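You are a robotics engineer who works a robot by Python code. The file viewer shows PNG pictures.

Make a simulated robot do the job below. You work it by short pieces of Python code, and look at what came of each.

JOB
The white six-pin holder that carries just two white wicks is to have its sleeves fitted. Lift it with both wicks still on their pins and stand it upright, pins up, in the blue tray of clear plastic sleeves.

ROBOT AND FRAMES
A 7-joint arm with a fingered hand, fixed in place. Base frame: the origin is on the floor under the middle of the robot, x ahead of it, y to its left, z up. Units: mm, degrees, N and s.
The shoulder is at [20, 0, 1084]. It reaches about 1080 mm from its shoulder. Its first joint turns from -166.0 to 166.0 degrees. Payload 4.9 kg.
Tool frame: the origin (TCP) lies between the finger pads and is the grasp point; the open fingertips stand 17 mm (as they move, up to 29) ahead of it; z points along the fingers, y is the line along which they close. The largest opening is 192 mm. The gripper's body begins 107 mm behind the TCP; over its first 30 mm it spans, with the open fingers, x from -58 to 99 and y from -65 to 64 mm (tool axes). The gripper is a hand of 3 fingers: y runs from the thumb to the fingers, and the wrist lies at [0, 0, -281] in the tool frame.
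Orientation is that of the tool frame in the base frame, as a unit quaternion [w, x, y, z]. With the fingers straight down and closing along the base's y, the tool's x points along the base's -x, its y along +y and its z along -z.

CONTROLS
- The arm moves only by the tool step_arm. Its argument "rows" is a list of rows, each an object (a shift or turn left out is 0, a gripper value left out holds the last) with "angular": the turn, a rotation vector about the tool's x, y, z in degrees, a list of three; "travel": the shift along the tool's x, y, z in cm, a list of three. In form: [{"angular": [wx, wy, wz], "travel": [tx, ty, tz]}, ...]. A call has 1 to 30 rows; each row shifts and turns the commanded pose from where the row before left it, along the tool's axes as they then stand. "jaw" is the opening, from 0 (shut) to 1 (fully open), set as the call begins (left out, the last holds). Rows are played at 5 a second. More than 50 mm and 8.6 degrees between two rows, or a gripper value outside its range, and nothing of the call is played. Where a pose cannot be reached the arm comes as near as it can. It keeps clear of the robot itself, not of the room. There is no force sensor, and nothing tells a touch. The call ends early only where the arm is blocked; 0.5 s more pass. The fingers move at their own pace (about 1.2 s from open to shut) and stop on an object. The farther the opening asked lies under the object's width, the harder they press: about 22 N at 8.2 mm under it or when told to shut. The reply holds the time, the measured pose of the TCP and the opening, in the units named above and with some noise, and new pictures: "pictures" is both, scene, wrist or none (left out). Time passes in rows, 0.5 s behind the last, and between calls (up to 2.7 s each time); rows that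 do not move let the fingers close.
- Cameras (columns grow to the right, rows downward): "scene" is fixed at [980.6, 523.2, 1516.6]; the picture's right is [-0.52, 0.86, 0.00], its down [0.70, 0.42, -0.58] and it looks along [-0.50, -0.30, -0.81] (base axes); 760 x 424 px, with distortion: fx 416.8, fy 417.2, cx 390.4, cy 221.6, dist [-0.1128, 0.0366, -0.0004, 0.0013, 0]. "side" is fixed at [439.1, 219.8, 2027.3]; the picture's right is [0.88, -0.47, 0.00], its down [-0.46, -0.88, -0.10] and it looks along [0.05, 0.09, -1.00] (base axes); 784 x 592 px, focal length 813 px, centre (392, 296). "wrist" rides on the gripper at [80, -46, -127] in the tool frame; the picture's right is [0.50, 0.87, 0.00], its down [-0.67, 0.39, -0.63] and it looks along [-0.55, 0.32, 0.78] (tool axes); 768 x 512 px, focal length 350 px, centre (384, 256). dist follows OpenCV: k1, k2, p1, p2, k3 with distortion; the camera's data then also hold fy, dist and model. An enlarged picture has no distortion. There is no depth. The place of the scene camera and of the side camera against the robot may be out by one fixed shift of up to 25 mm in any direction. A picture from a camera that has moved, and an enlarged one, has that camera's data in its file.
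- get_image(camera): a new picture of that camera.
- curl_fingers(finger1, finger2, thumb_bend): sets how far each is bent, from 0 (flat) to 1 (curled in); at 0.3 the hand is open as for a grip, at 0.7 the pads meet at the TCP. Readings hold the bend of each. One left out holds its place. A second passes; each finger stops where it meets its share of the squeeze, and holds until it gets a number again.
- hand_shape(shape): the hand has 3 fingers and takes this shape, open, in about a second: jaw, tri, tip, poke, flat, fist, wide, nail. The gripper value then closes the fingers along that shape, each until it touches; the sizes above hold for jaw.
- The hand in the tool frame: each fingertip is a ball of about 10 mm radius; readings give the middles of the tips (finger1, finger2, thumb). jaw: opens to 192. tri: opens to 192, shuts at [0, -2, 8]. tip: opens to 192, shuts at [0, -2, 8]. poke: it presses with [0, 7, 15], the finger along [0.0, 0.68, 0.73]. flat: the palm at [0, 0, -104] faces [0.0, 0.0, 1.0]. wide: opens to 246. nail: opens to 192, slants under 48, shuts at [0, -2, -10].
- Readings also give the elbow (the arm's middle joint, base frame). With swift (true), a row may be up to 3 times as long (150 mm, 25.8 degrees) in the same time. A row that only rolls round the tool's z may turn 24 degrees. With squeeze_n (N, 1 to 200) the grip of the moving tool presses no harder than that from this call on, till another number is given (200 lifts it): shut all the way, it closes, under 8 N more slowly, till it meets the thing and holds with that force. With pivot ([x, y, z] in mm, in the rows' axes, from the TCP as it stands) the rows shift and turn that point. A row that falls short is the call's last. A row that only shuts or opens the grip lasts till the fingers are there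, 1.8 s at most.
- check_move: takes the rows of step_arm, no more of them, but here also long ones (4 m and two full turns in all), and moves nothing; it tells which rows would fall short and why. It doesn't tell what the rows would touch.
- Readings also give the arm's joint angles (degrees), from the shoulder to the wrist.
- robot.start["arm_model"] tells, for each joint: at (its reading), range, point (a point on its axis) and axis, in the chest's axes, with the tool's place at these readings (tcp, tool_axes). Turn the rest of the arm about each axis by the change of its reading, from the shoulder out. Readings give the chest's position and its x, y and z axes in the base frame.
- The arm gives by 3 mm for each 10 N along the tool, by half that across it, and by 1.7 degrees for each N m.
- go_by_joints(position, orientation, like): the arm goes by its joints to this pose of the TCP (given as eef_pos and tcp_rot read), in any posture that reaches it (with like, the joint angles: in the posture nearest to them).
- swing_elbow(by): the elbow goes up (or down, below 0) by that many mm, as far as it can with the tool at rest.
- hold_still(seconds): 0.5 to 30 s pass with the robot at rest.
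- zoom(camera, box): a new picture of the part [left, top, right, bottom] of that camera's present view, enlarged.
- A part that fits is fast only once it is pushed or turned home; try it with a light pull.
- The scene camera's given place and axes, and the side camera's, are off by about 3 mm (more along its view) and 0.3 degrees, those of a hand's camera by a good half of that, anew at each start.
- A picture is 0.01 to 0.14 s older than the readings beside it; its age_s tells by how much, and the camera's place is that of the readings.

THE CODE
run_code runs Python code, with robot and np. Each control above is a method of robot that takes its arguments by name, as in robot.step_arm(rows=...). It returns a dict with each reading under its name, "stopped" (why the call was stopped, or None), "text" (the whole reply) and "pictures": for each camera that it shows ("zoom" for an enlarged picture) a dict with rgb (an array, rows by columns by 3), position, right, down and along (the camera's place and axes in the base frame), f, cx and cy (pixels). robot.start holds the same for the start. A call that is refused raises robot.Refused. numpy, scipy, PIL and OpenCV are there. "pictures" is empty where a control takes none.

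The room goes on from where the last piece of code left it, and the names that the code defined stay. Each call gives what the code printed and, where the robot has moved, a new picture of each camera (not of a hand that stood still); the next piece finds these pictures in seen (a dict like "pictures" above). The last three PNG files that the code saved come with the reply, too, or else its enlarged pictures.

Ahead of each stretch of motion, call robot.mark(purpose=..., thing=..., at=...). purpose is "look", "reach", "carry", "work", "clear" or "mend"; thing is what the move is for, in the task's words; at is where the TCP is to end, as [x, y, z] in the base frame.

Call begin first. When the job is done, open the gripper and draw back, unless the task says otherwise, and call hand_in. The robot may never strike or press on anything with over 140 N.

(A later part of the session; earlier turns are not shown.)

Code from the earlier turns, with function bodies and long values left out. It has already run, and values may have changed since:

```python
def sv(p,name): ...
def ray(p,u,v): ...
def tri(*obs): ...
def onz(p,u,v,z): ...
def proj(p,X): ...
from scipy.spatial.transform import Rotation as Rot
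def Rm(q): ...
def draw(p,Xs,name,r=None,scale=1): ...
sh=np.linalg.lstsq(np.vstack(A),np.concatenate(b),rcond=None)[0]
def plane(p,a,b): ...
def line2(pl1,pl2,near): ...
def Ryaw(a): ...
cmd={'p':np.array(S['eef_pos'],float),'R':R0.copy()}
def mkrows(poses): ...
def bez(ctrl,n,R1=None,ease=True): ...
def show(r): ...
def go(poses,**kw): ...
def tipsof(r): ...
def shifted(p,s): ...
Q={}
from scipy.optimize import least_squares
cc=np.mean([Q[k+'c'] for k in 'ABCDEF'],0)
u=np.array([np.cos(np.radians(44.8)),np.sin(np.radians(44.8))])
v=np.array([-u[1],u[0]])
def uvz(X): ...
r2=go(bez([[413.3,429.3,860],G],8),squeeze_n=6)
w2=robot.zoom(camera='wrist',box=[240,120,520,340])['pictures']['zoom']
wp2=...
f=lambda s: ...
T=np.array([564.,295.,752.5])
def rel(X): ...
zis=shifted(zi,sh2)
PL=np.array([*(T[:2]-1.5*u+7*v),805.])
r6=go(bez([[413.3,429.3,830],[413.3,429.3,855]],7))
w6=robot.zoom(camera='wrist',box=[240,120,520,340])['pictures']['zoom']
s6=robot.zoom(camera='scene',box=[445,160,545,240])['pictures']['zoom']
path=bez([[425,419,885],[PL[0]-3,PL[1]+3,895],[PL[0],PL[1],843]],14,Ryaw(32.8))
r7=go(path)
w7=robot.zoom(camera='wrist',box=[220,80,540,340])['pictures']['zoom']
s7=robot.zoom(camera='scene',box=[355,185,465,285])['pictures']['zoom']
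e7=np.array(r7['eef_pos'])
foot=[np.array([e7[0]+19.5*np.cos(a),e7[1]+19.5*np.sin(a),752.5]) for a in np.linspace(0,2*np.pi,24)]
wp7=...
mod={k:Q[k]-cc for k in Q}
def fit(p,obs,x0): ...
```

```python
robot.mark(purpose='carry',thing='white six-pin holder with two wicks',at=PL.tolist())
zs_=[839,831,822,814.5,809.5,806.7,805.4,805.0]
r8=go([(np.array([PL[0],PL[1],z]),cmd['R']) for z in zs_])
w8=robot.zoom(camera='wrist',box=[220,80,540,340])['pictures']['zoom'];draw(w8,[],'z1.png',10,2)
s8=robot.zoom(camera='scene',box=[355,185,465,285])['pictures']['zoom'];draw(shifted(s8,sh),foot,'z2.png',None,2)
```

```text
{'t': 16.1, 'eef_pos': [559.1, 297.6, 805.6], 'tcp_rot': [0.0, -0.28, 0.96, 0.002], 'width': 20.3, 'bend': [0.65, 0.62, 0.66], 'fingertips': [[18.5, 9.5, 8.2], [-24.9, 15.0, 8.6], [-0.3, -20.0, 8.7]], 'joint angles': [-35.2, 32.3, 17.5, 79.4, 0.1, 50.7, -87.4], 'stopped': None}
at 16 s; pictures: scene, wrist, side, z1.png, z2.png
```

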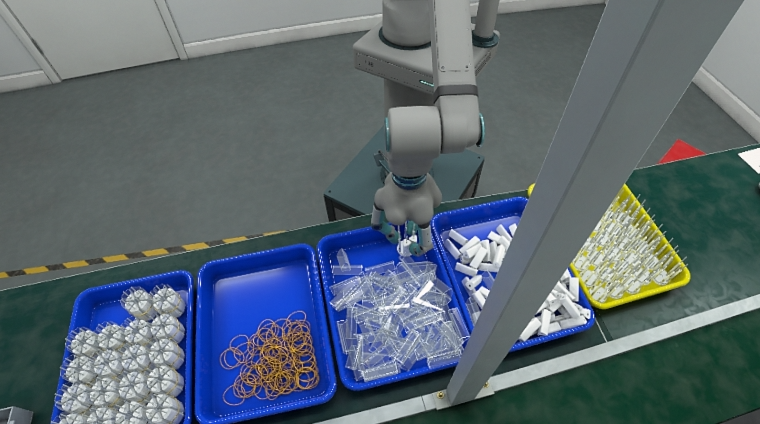

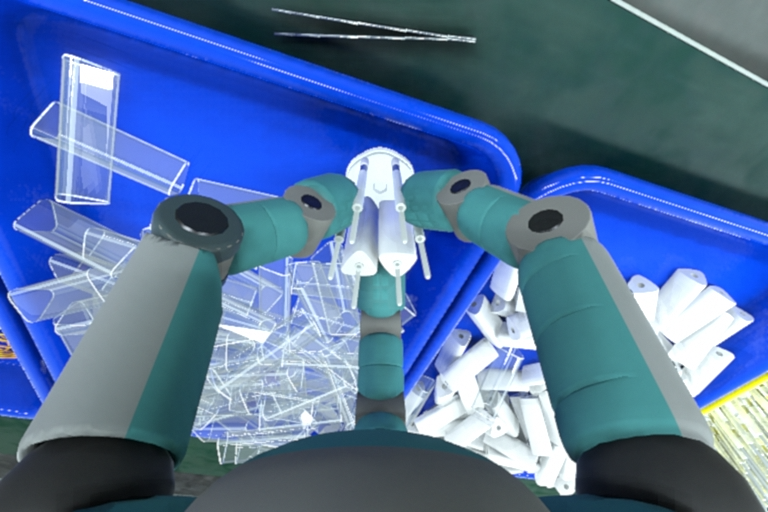

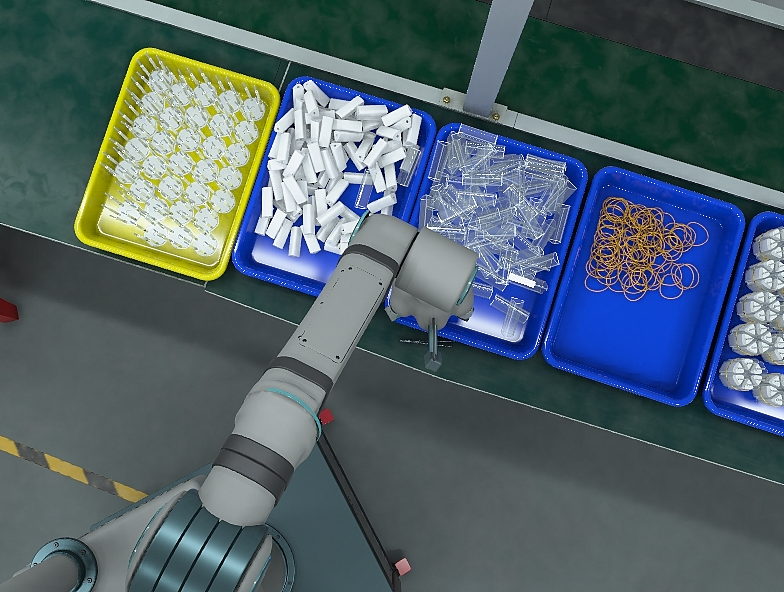

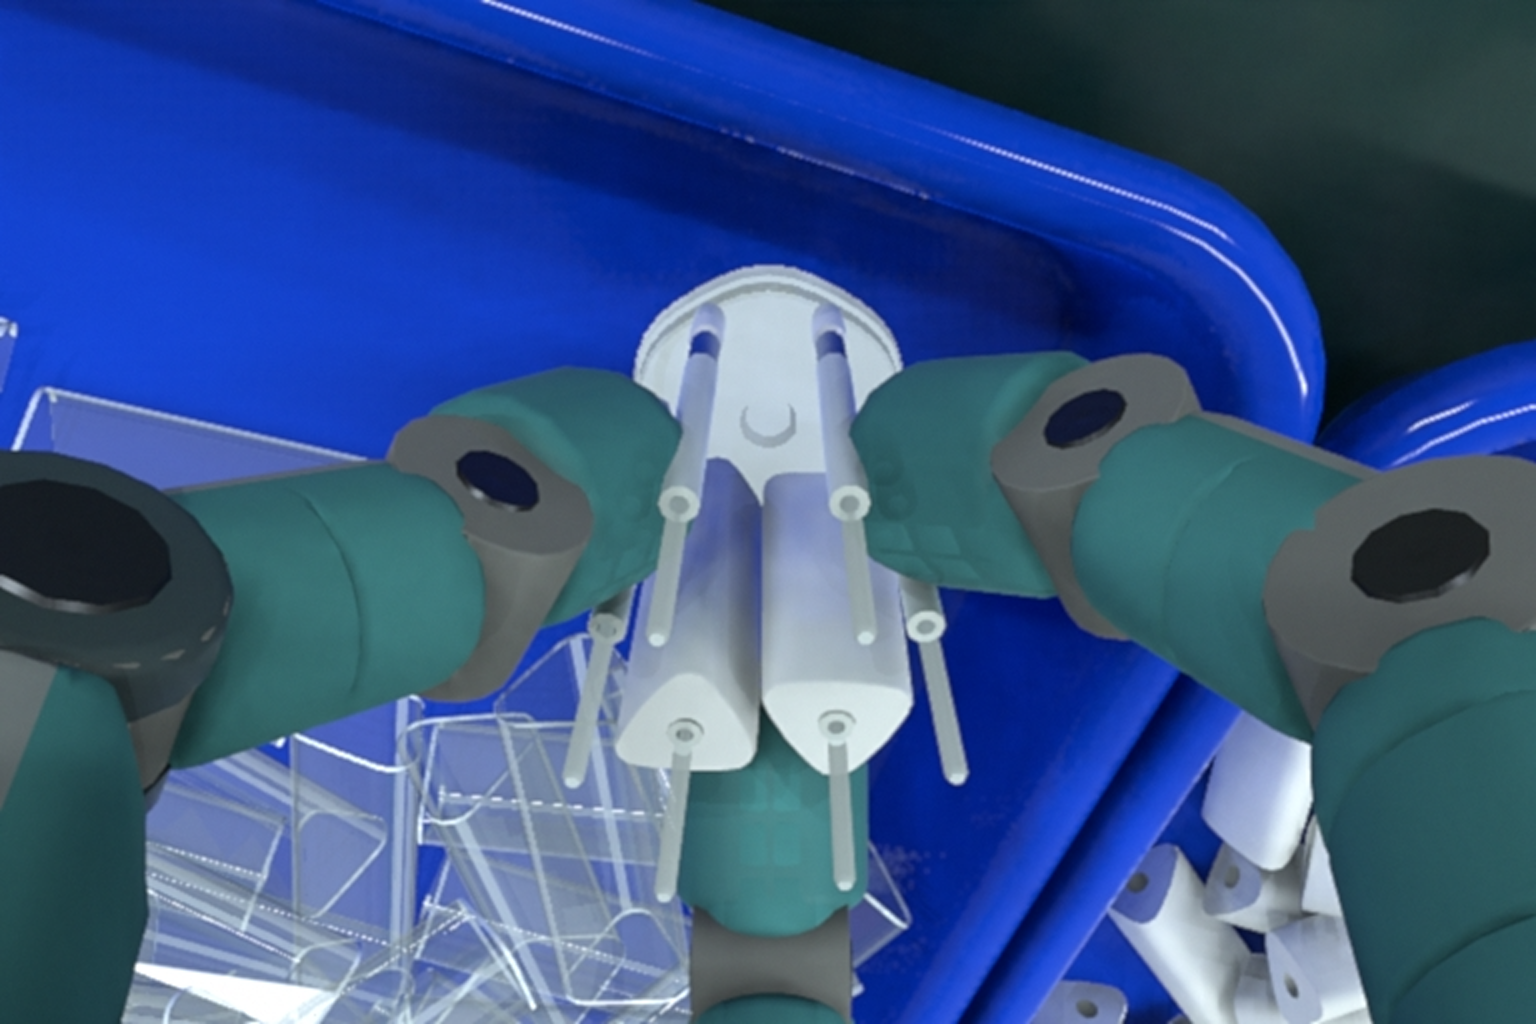

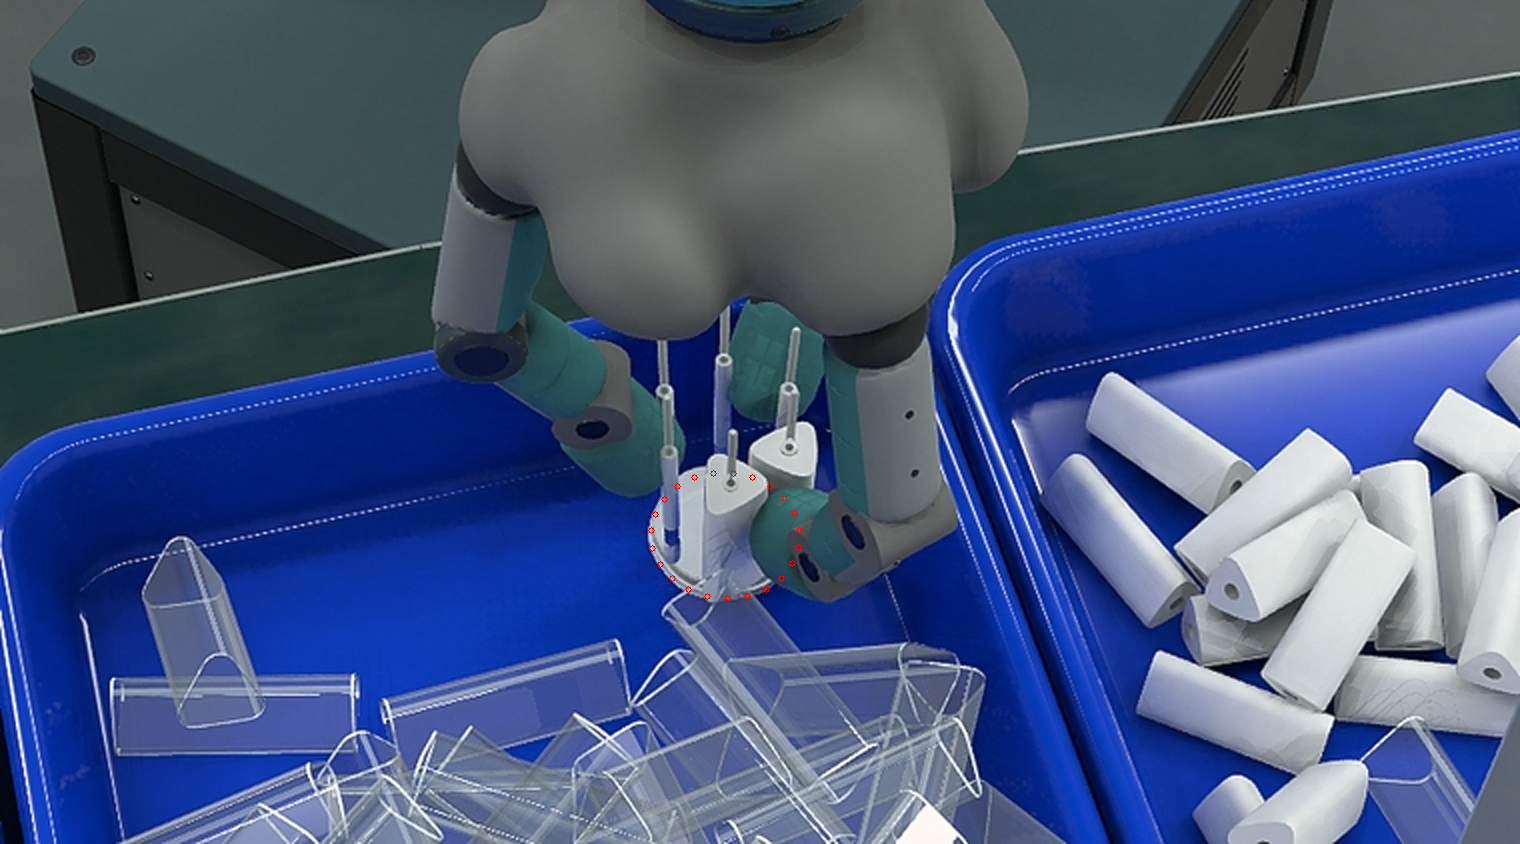

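```python
UP=np.array([PL[0]-25,PL[1]-25,960.])
robot.mark(purpose='clear',thing='white six-pin holder with two wicks',at=UP.tolist())
r9=robot.curl_fingers(finger1=0.612,finger2=0.578,thumb_bend=0.612);show(r9)
print([round(float(np.hypot(*t[:2])),1) for t in r9['fingertips']])
w9=robot.zoom(camera='wrist',box=[220,80,540,340])['pictures']['zoom'];draw(w9,[],'z1.png',10,2)
s9=robot.zoom(camera='scene',box=[355,185,465,285])['pictures']['zoom'];draw(s9,[],'z2.png',None,2)
```

```text
{'t': 17.4, 'eef_pos': [559.1, 297.8, 804.8], 'tcp_rot': [0.0, -0.28, 0.96, 0.002], 'width': 32.6, 'bend': [0.63, 0.59, 0.63], 'fingertips': [[23.9, 13.3, 8.8], [-31.1, 18.3, 7.4], [-0.4, -28.4, 8.0]], 'joint angles': [-35.2, 32.3, 17.6, 79.5, 0.1, 50.6, -87.4], 'stopped': None}
[27.4, 36.1, 28.4]
at 17 s; pictures: scene, wrist, side, z1.png, z2.png
```

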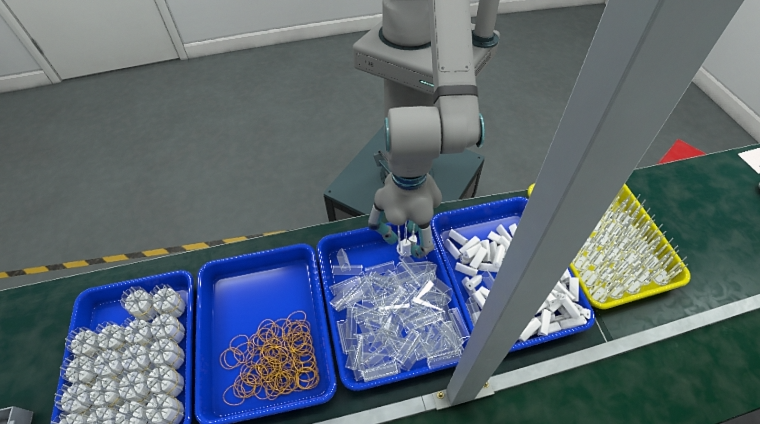

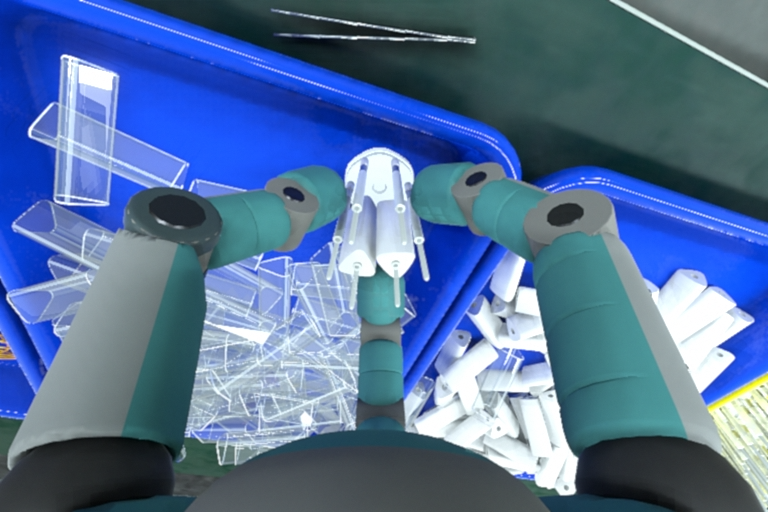

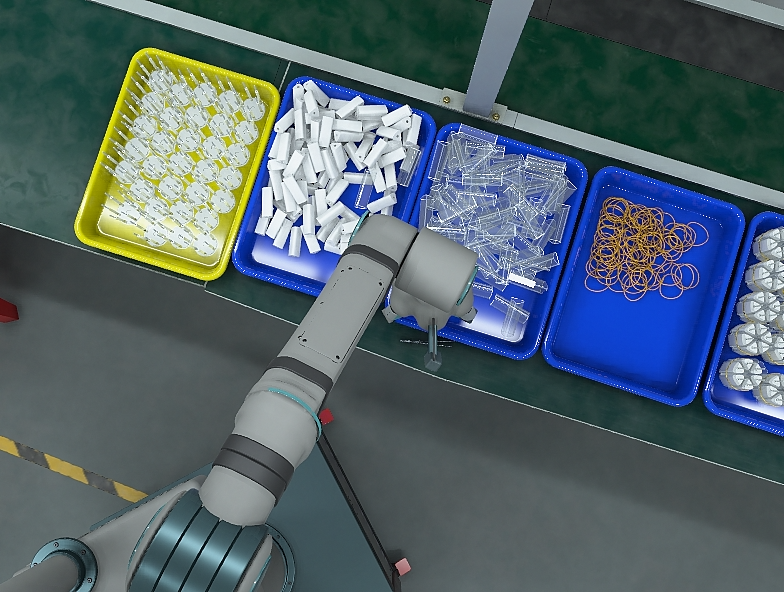

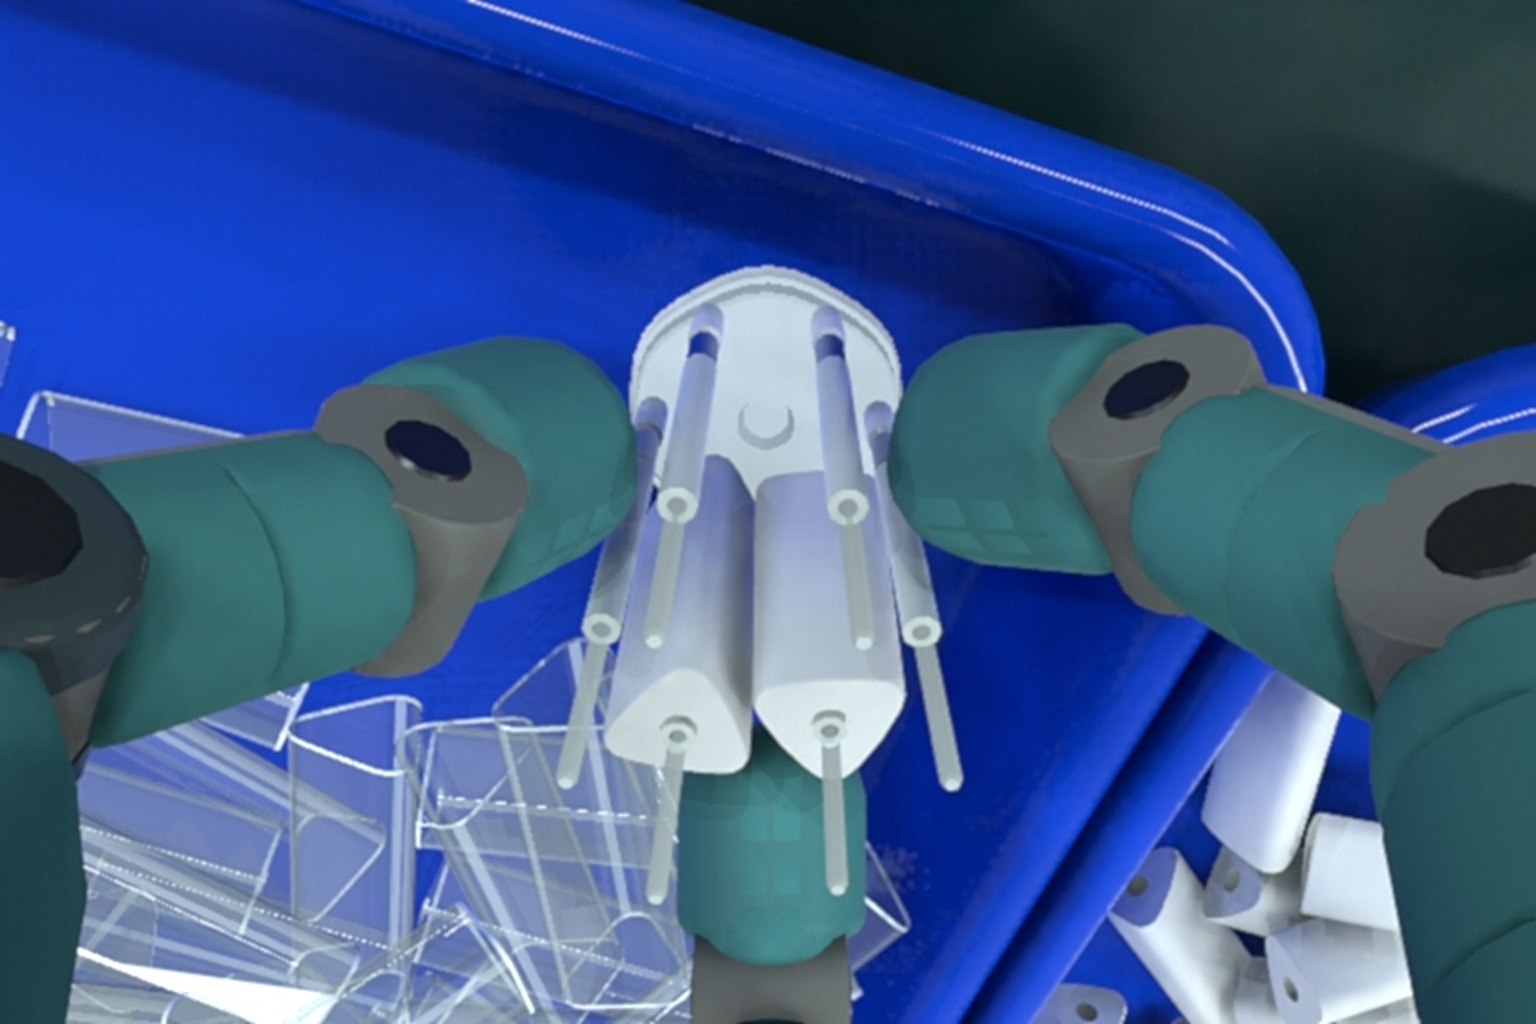

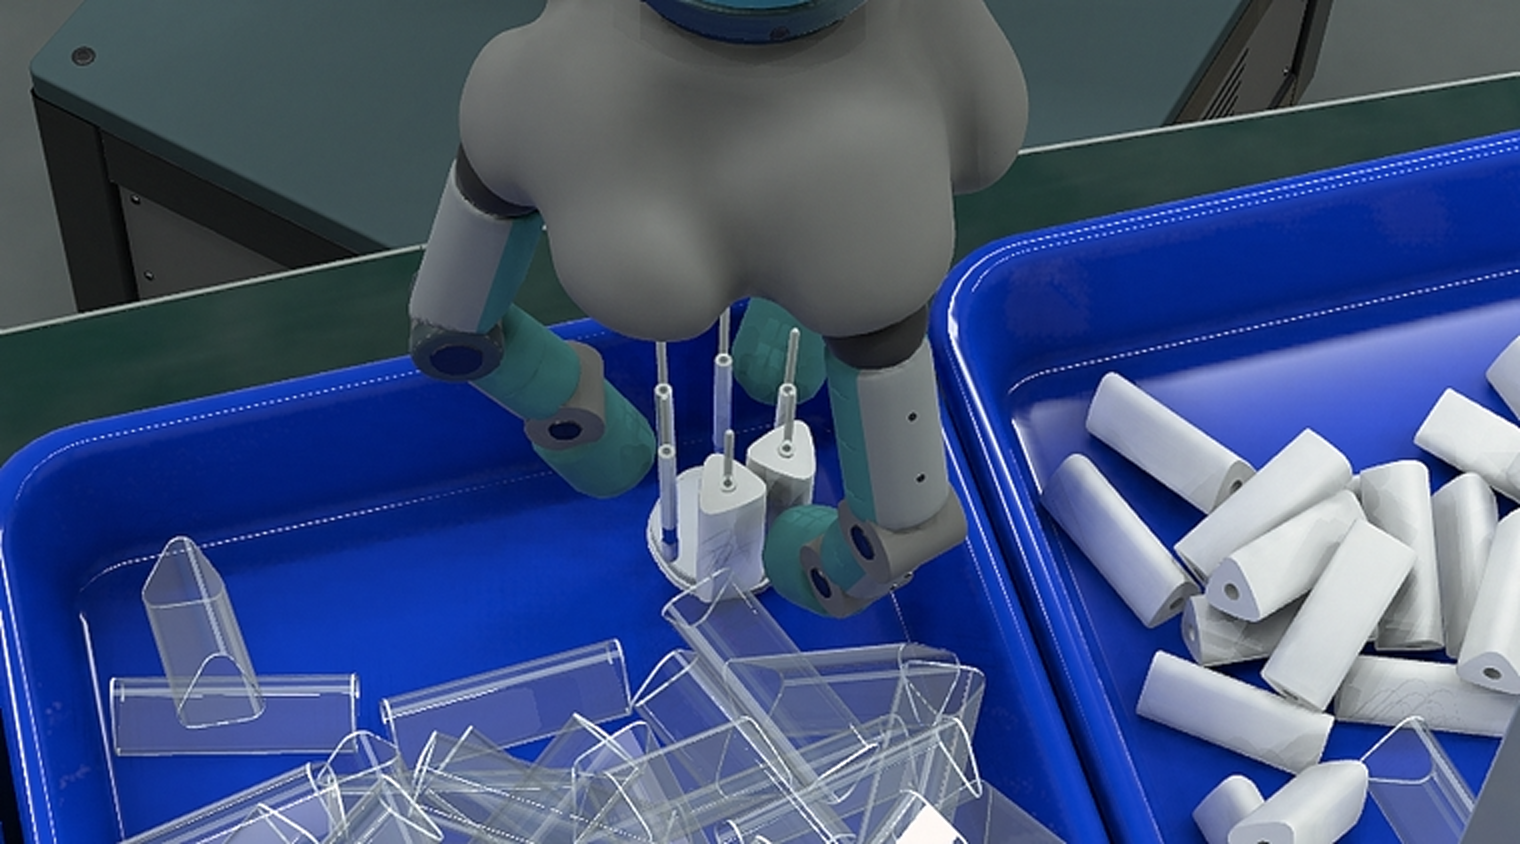

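```python
UP=np.array([525.,235.,965.])
robot.mark(purpose='clear',thing='white six-pin holder with two wicks',at=UP.tolist())
r10=go([(np.array([PL[0],PL[1],z]),cmd['R']) for z in (807,813,824,838,852,864)])
r11=go(bez([[PL[0],PL[1],925],UP],7),jaw=1.0)
wa=robot.zoom(camera='wrist',box=[300,120,480,280])['pictures']['zoom'];sv(wa,'z1.png')
sa=robot.zoom(camera='scene',box=[372,212,442,272])['pictures']['zoom'];draw(sa,[],'z2.png',None,2)
sb=robot.zoom(camera='side',box=[380,240,550,370])['pictures']['zoom'];sv(sb,'z3.png')
```

```text
{'t': 19.0, 'eef_pos': [559.8, 297.7, 862.6], 'tcp_rot': [0.001, -0.28, 0.96, 0.002], 'width': 39.3, 'bend': [0.61, 0.57, 0.62], 'fingertips': [[27.5, 15.6, 6.4], [-34.7, 20.5, 8.3], [-0.7, -31.0, 7.8]], 'joint angles': [-35.2, 28.3, 15.6, 79.8, 0.1, 56.2, -87.4], 'stopped': None}
{'t': 20.8, 'eef_pos': [524.8, 233.8, 964.8], 'tcp_rot': [0.001, -0.28, 0.96, 0.002], 'width': 191.8, 'bend': [0.3, 0.3, 0.3], 'fingertips': [[92.2, 53.2, 7.9], [-92.0, 53.2, 8.2], [-0.1, -106.3, 6.9]], 'joint angles': [-31.8, 13.0, 14.2, 89.9, 0.1, 62.8, -90.8], 'stopped': None}
at 21 s; pictures: scene, wrist, side, z1.png, z2.png, z3.png
```

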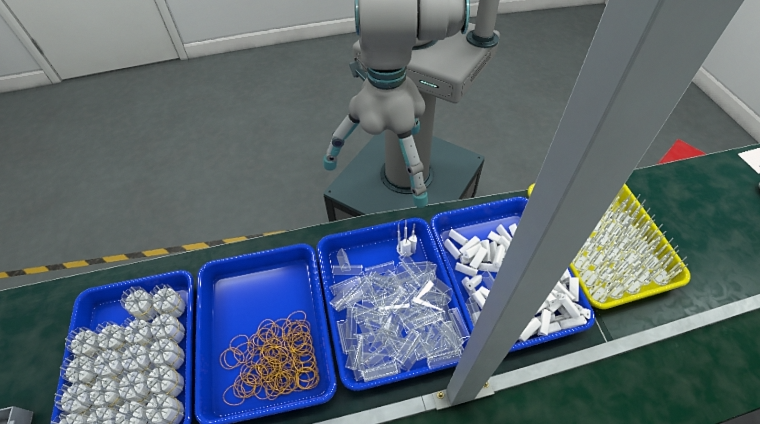

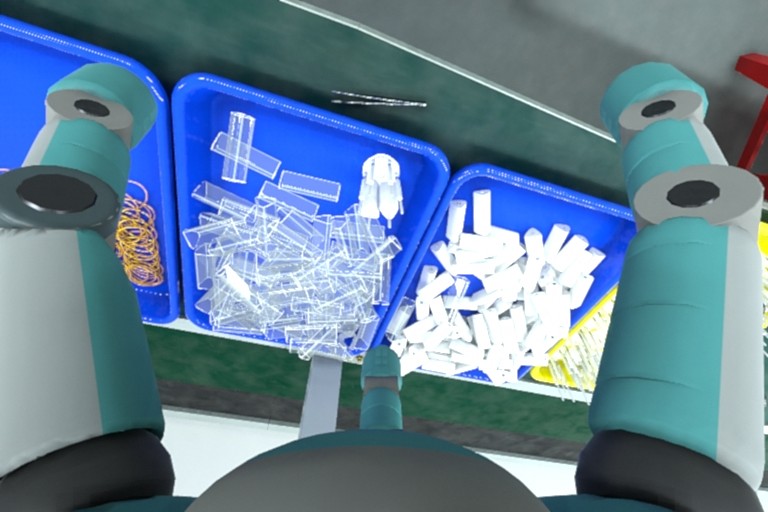

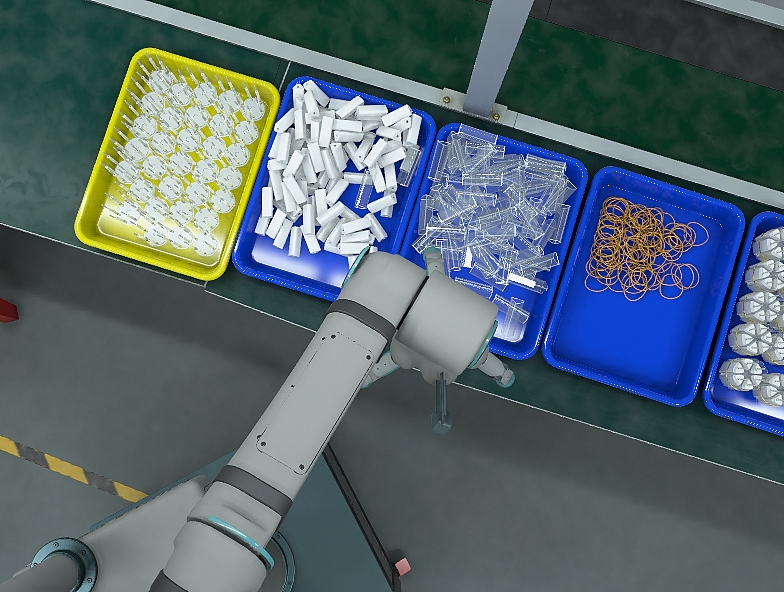

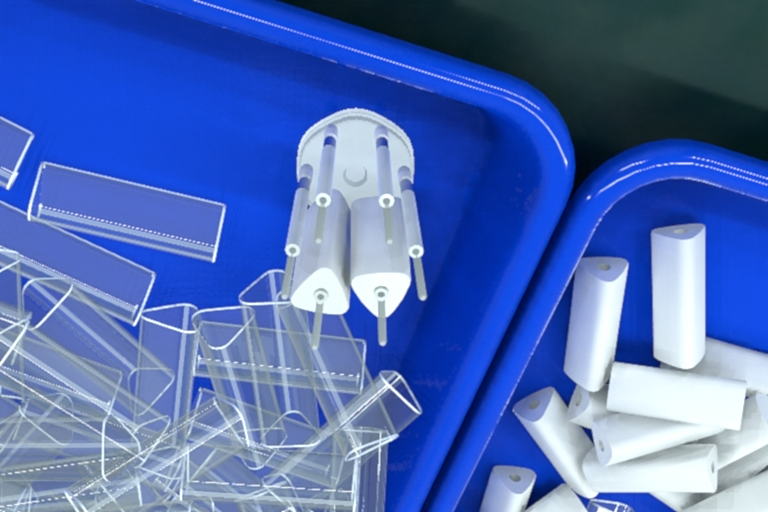

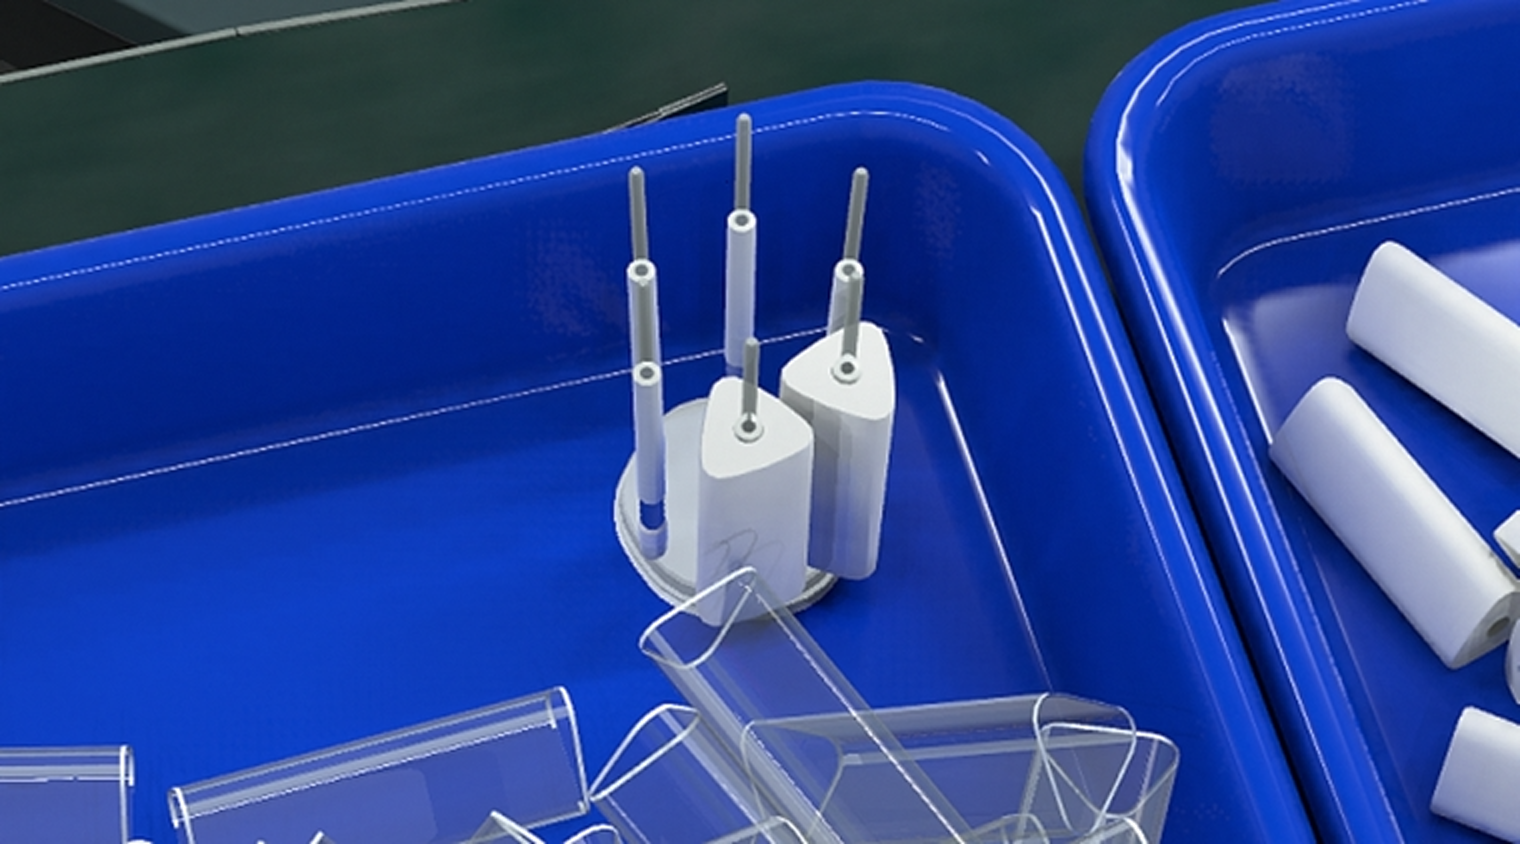

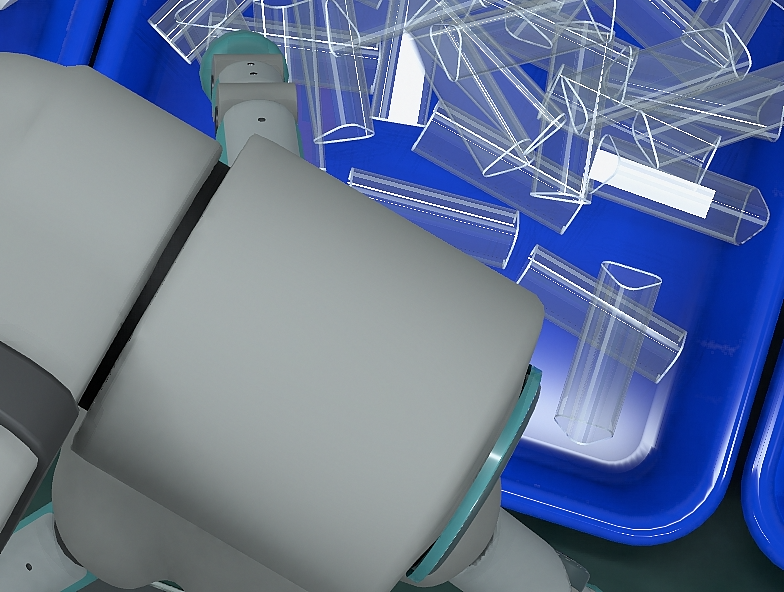

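Request:
hand_in()

```text
Handed in.
```

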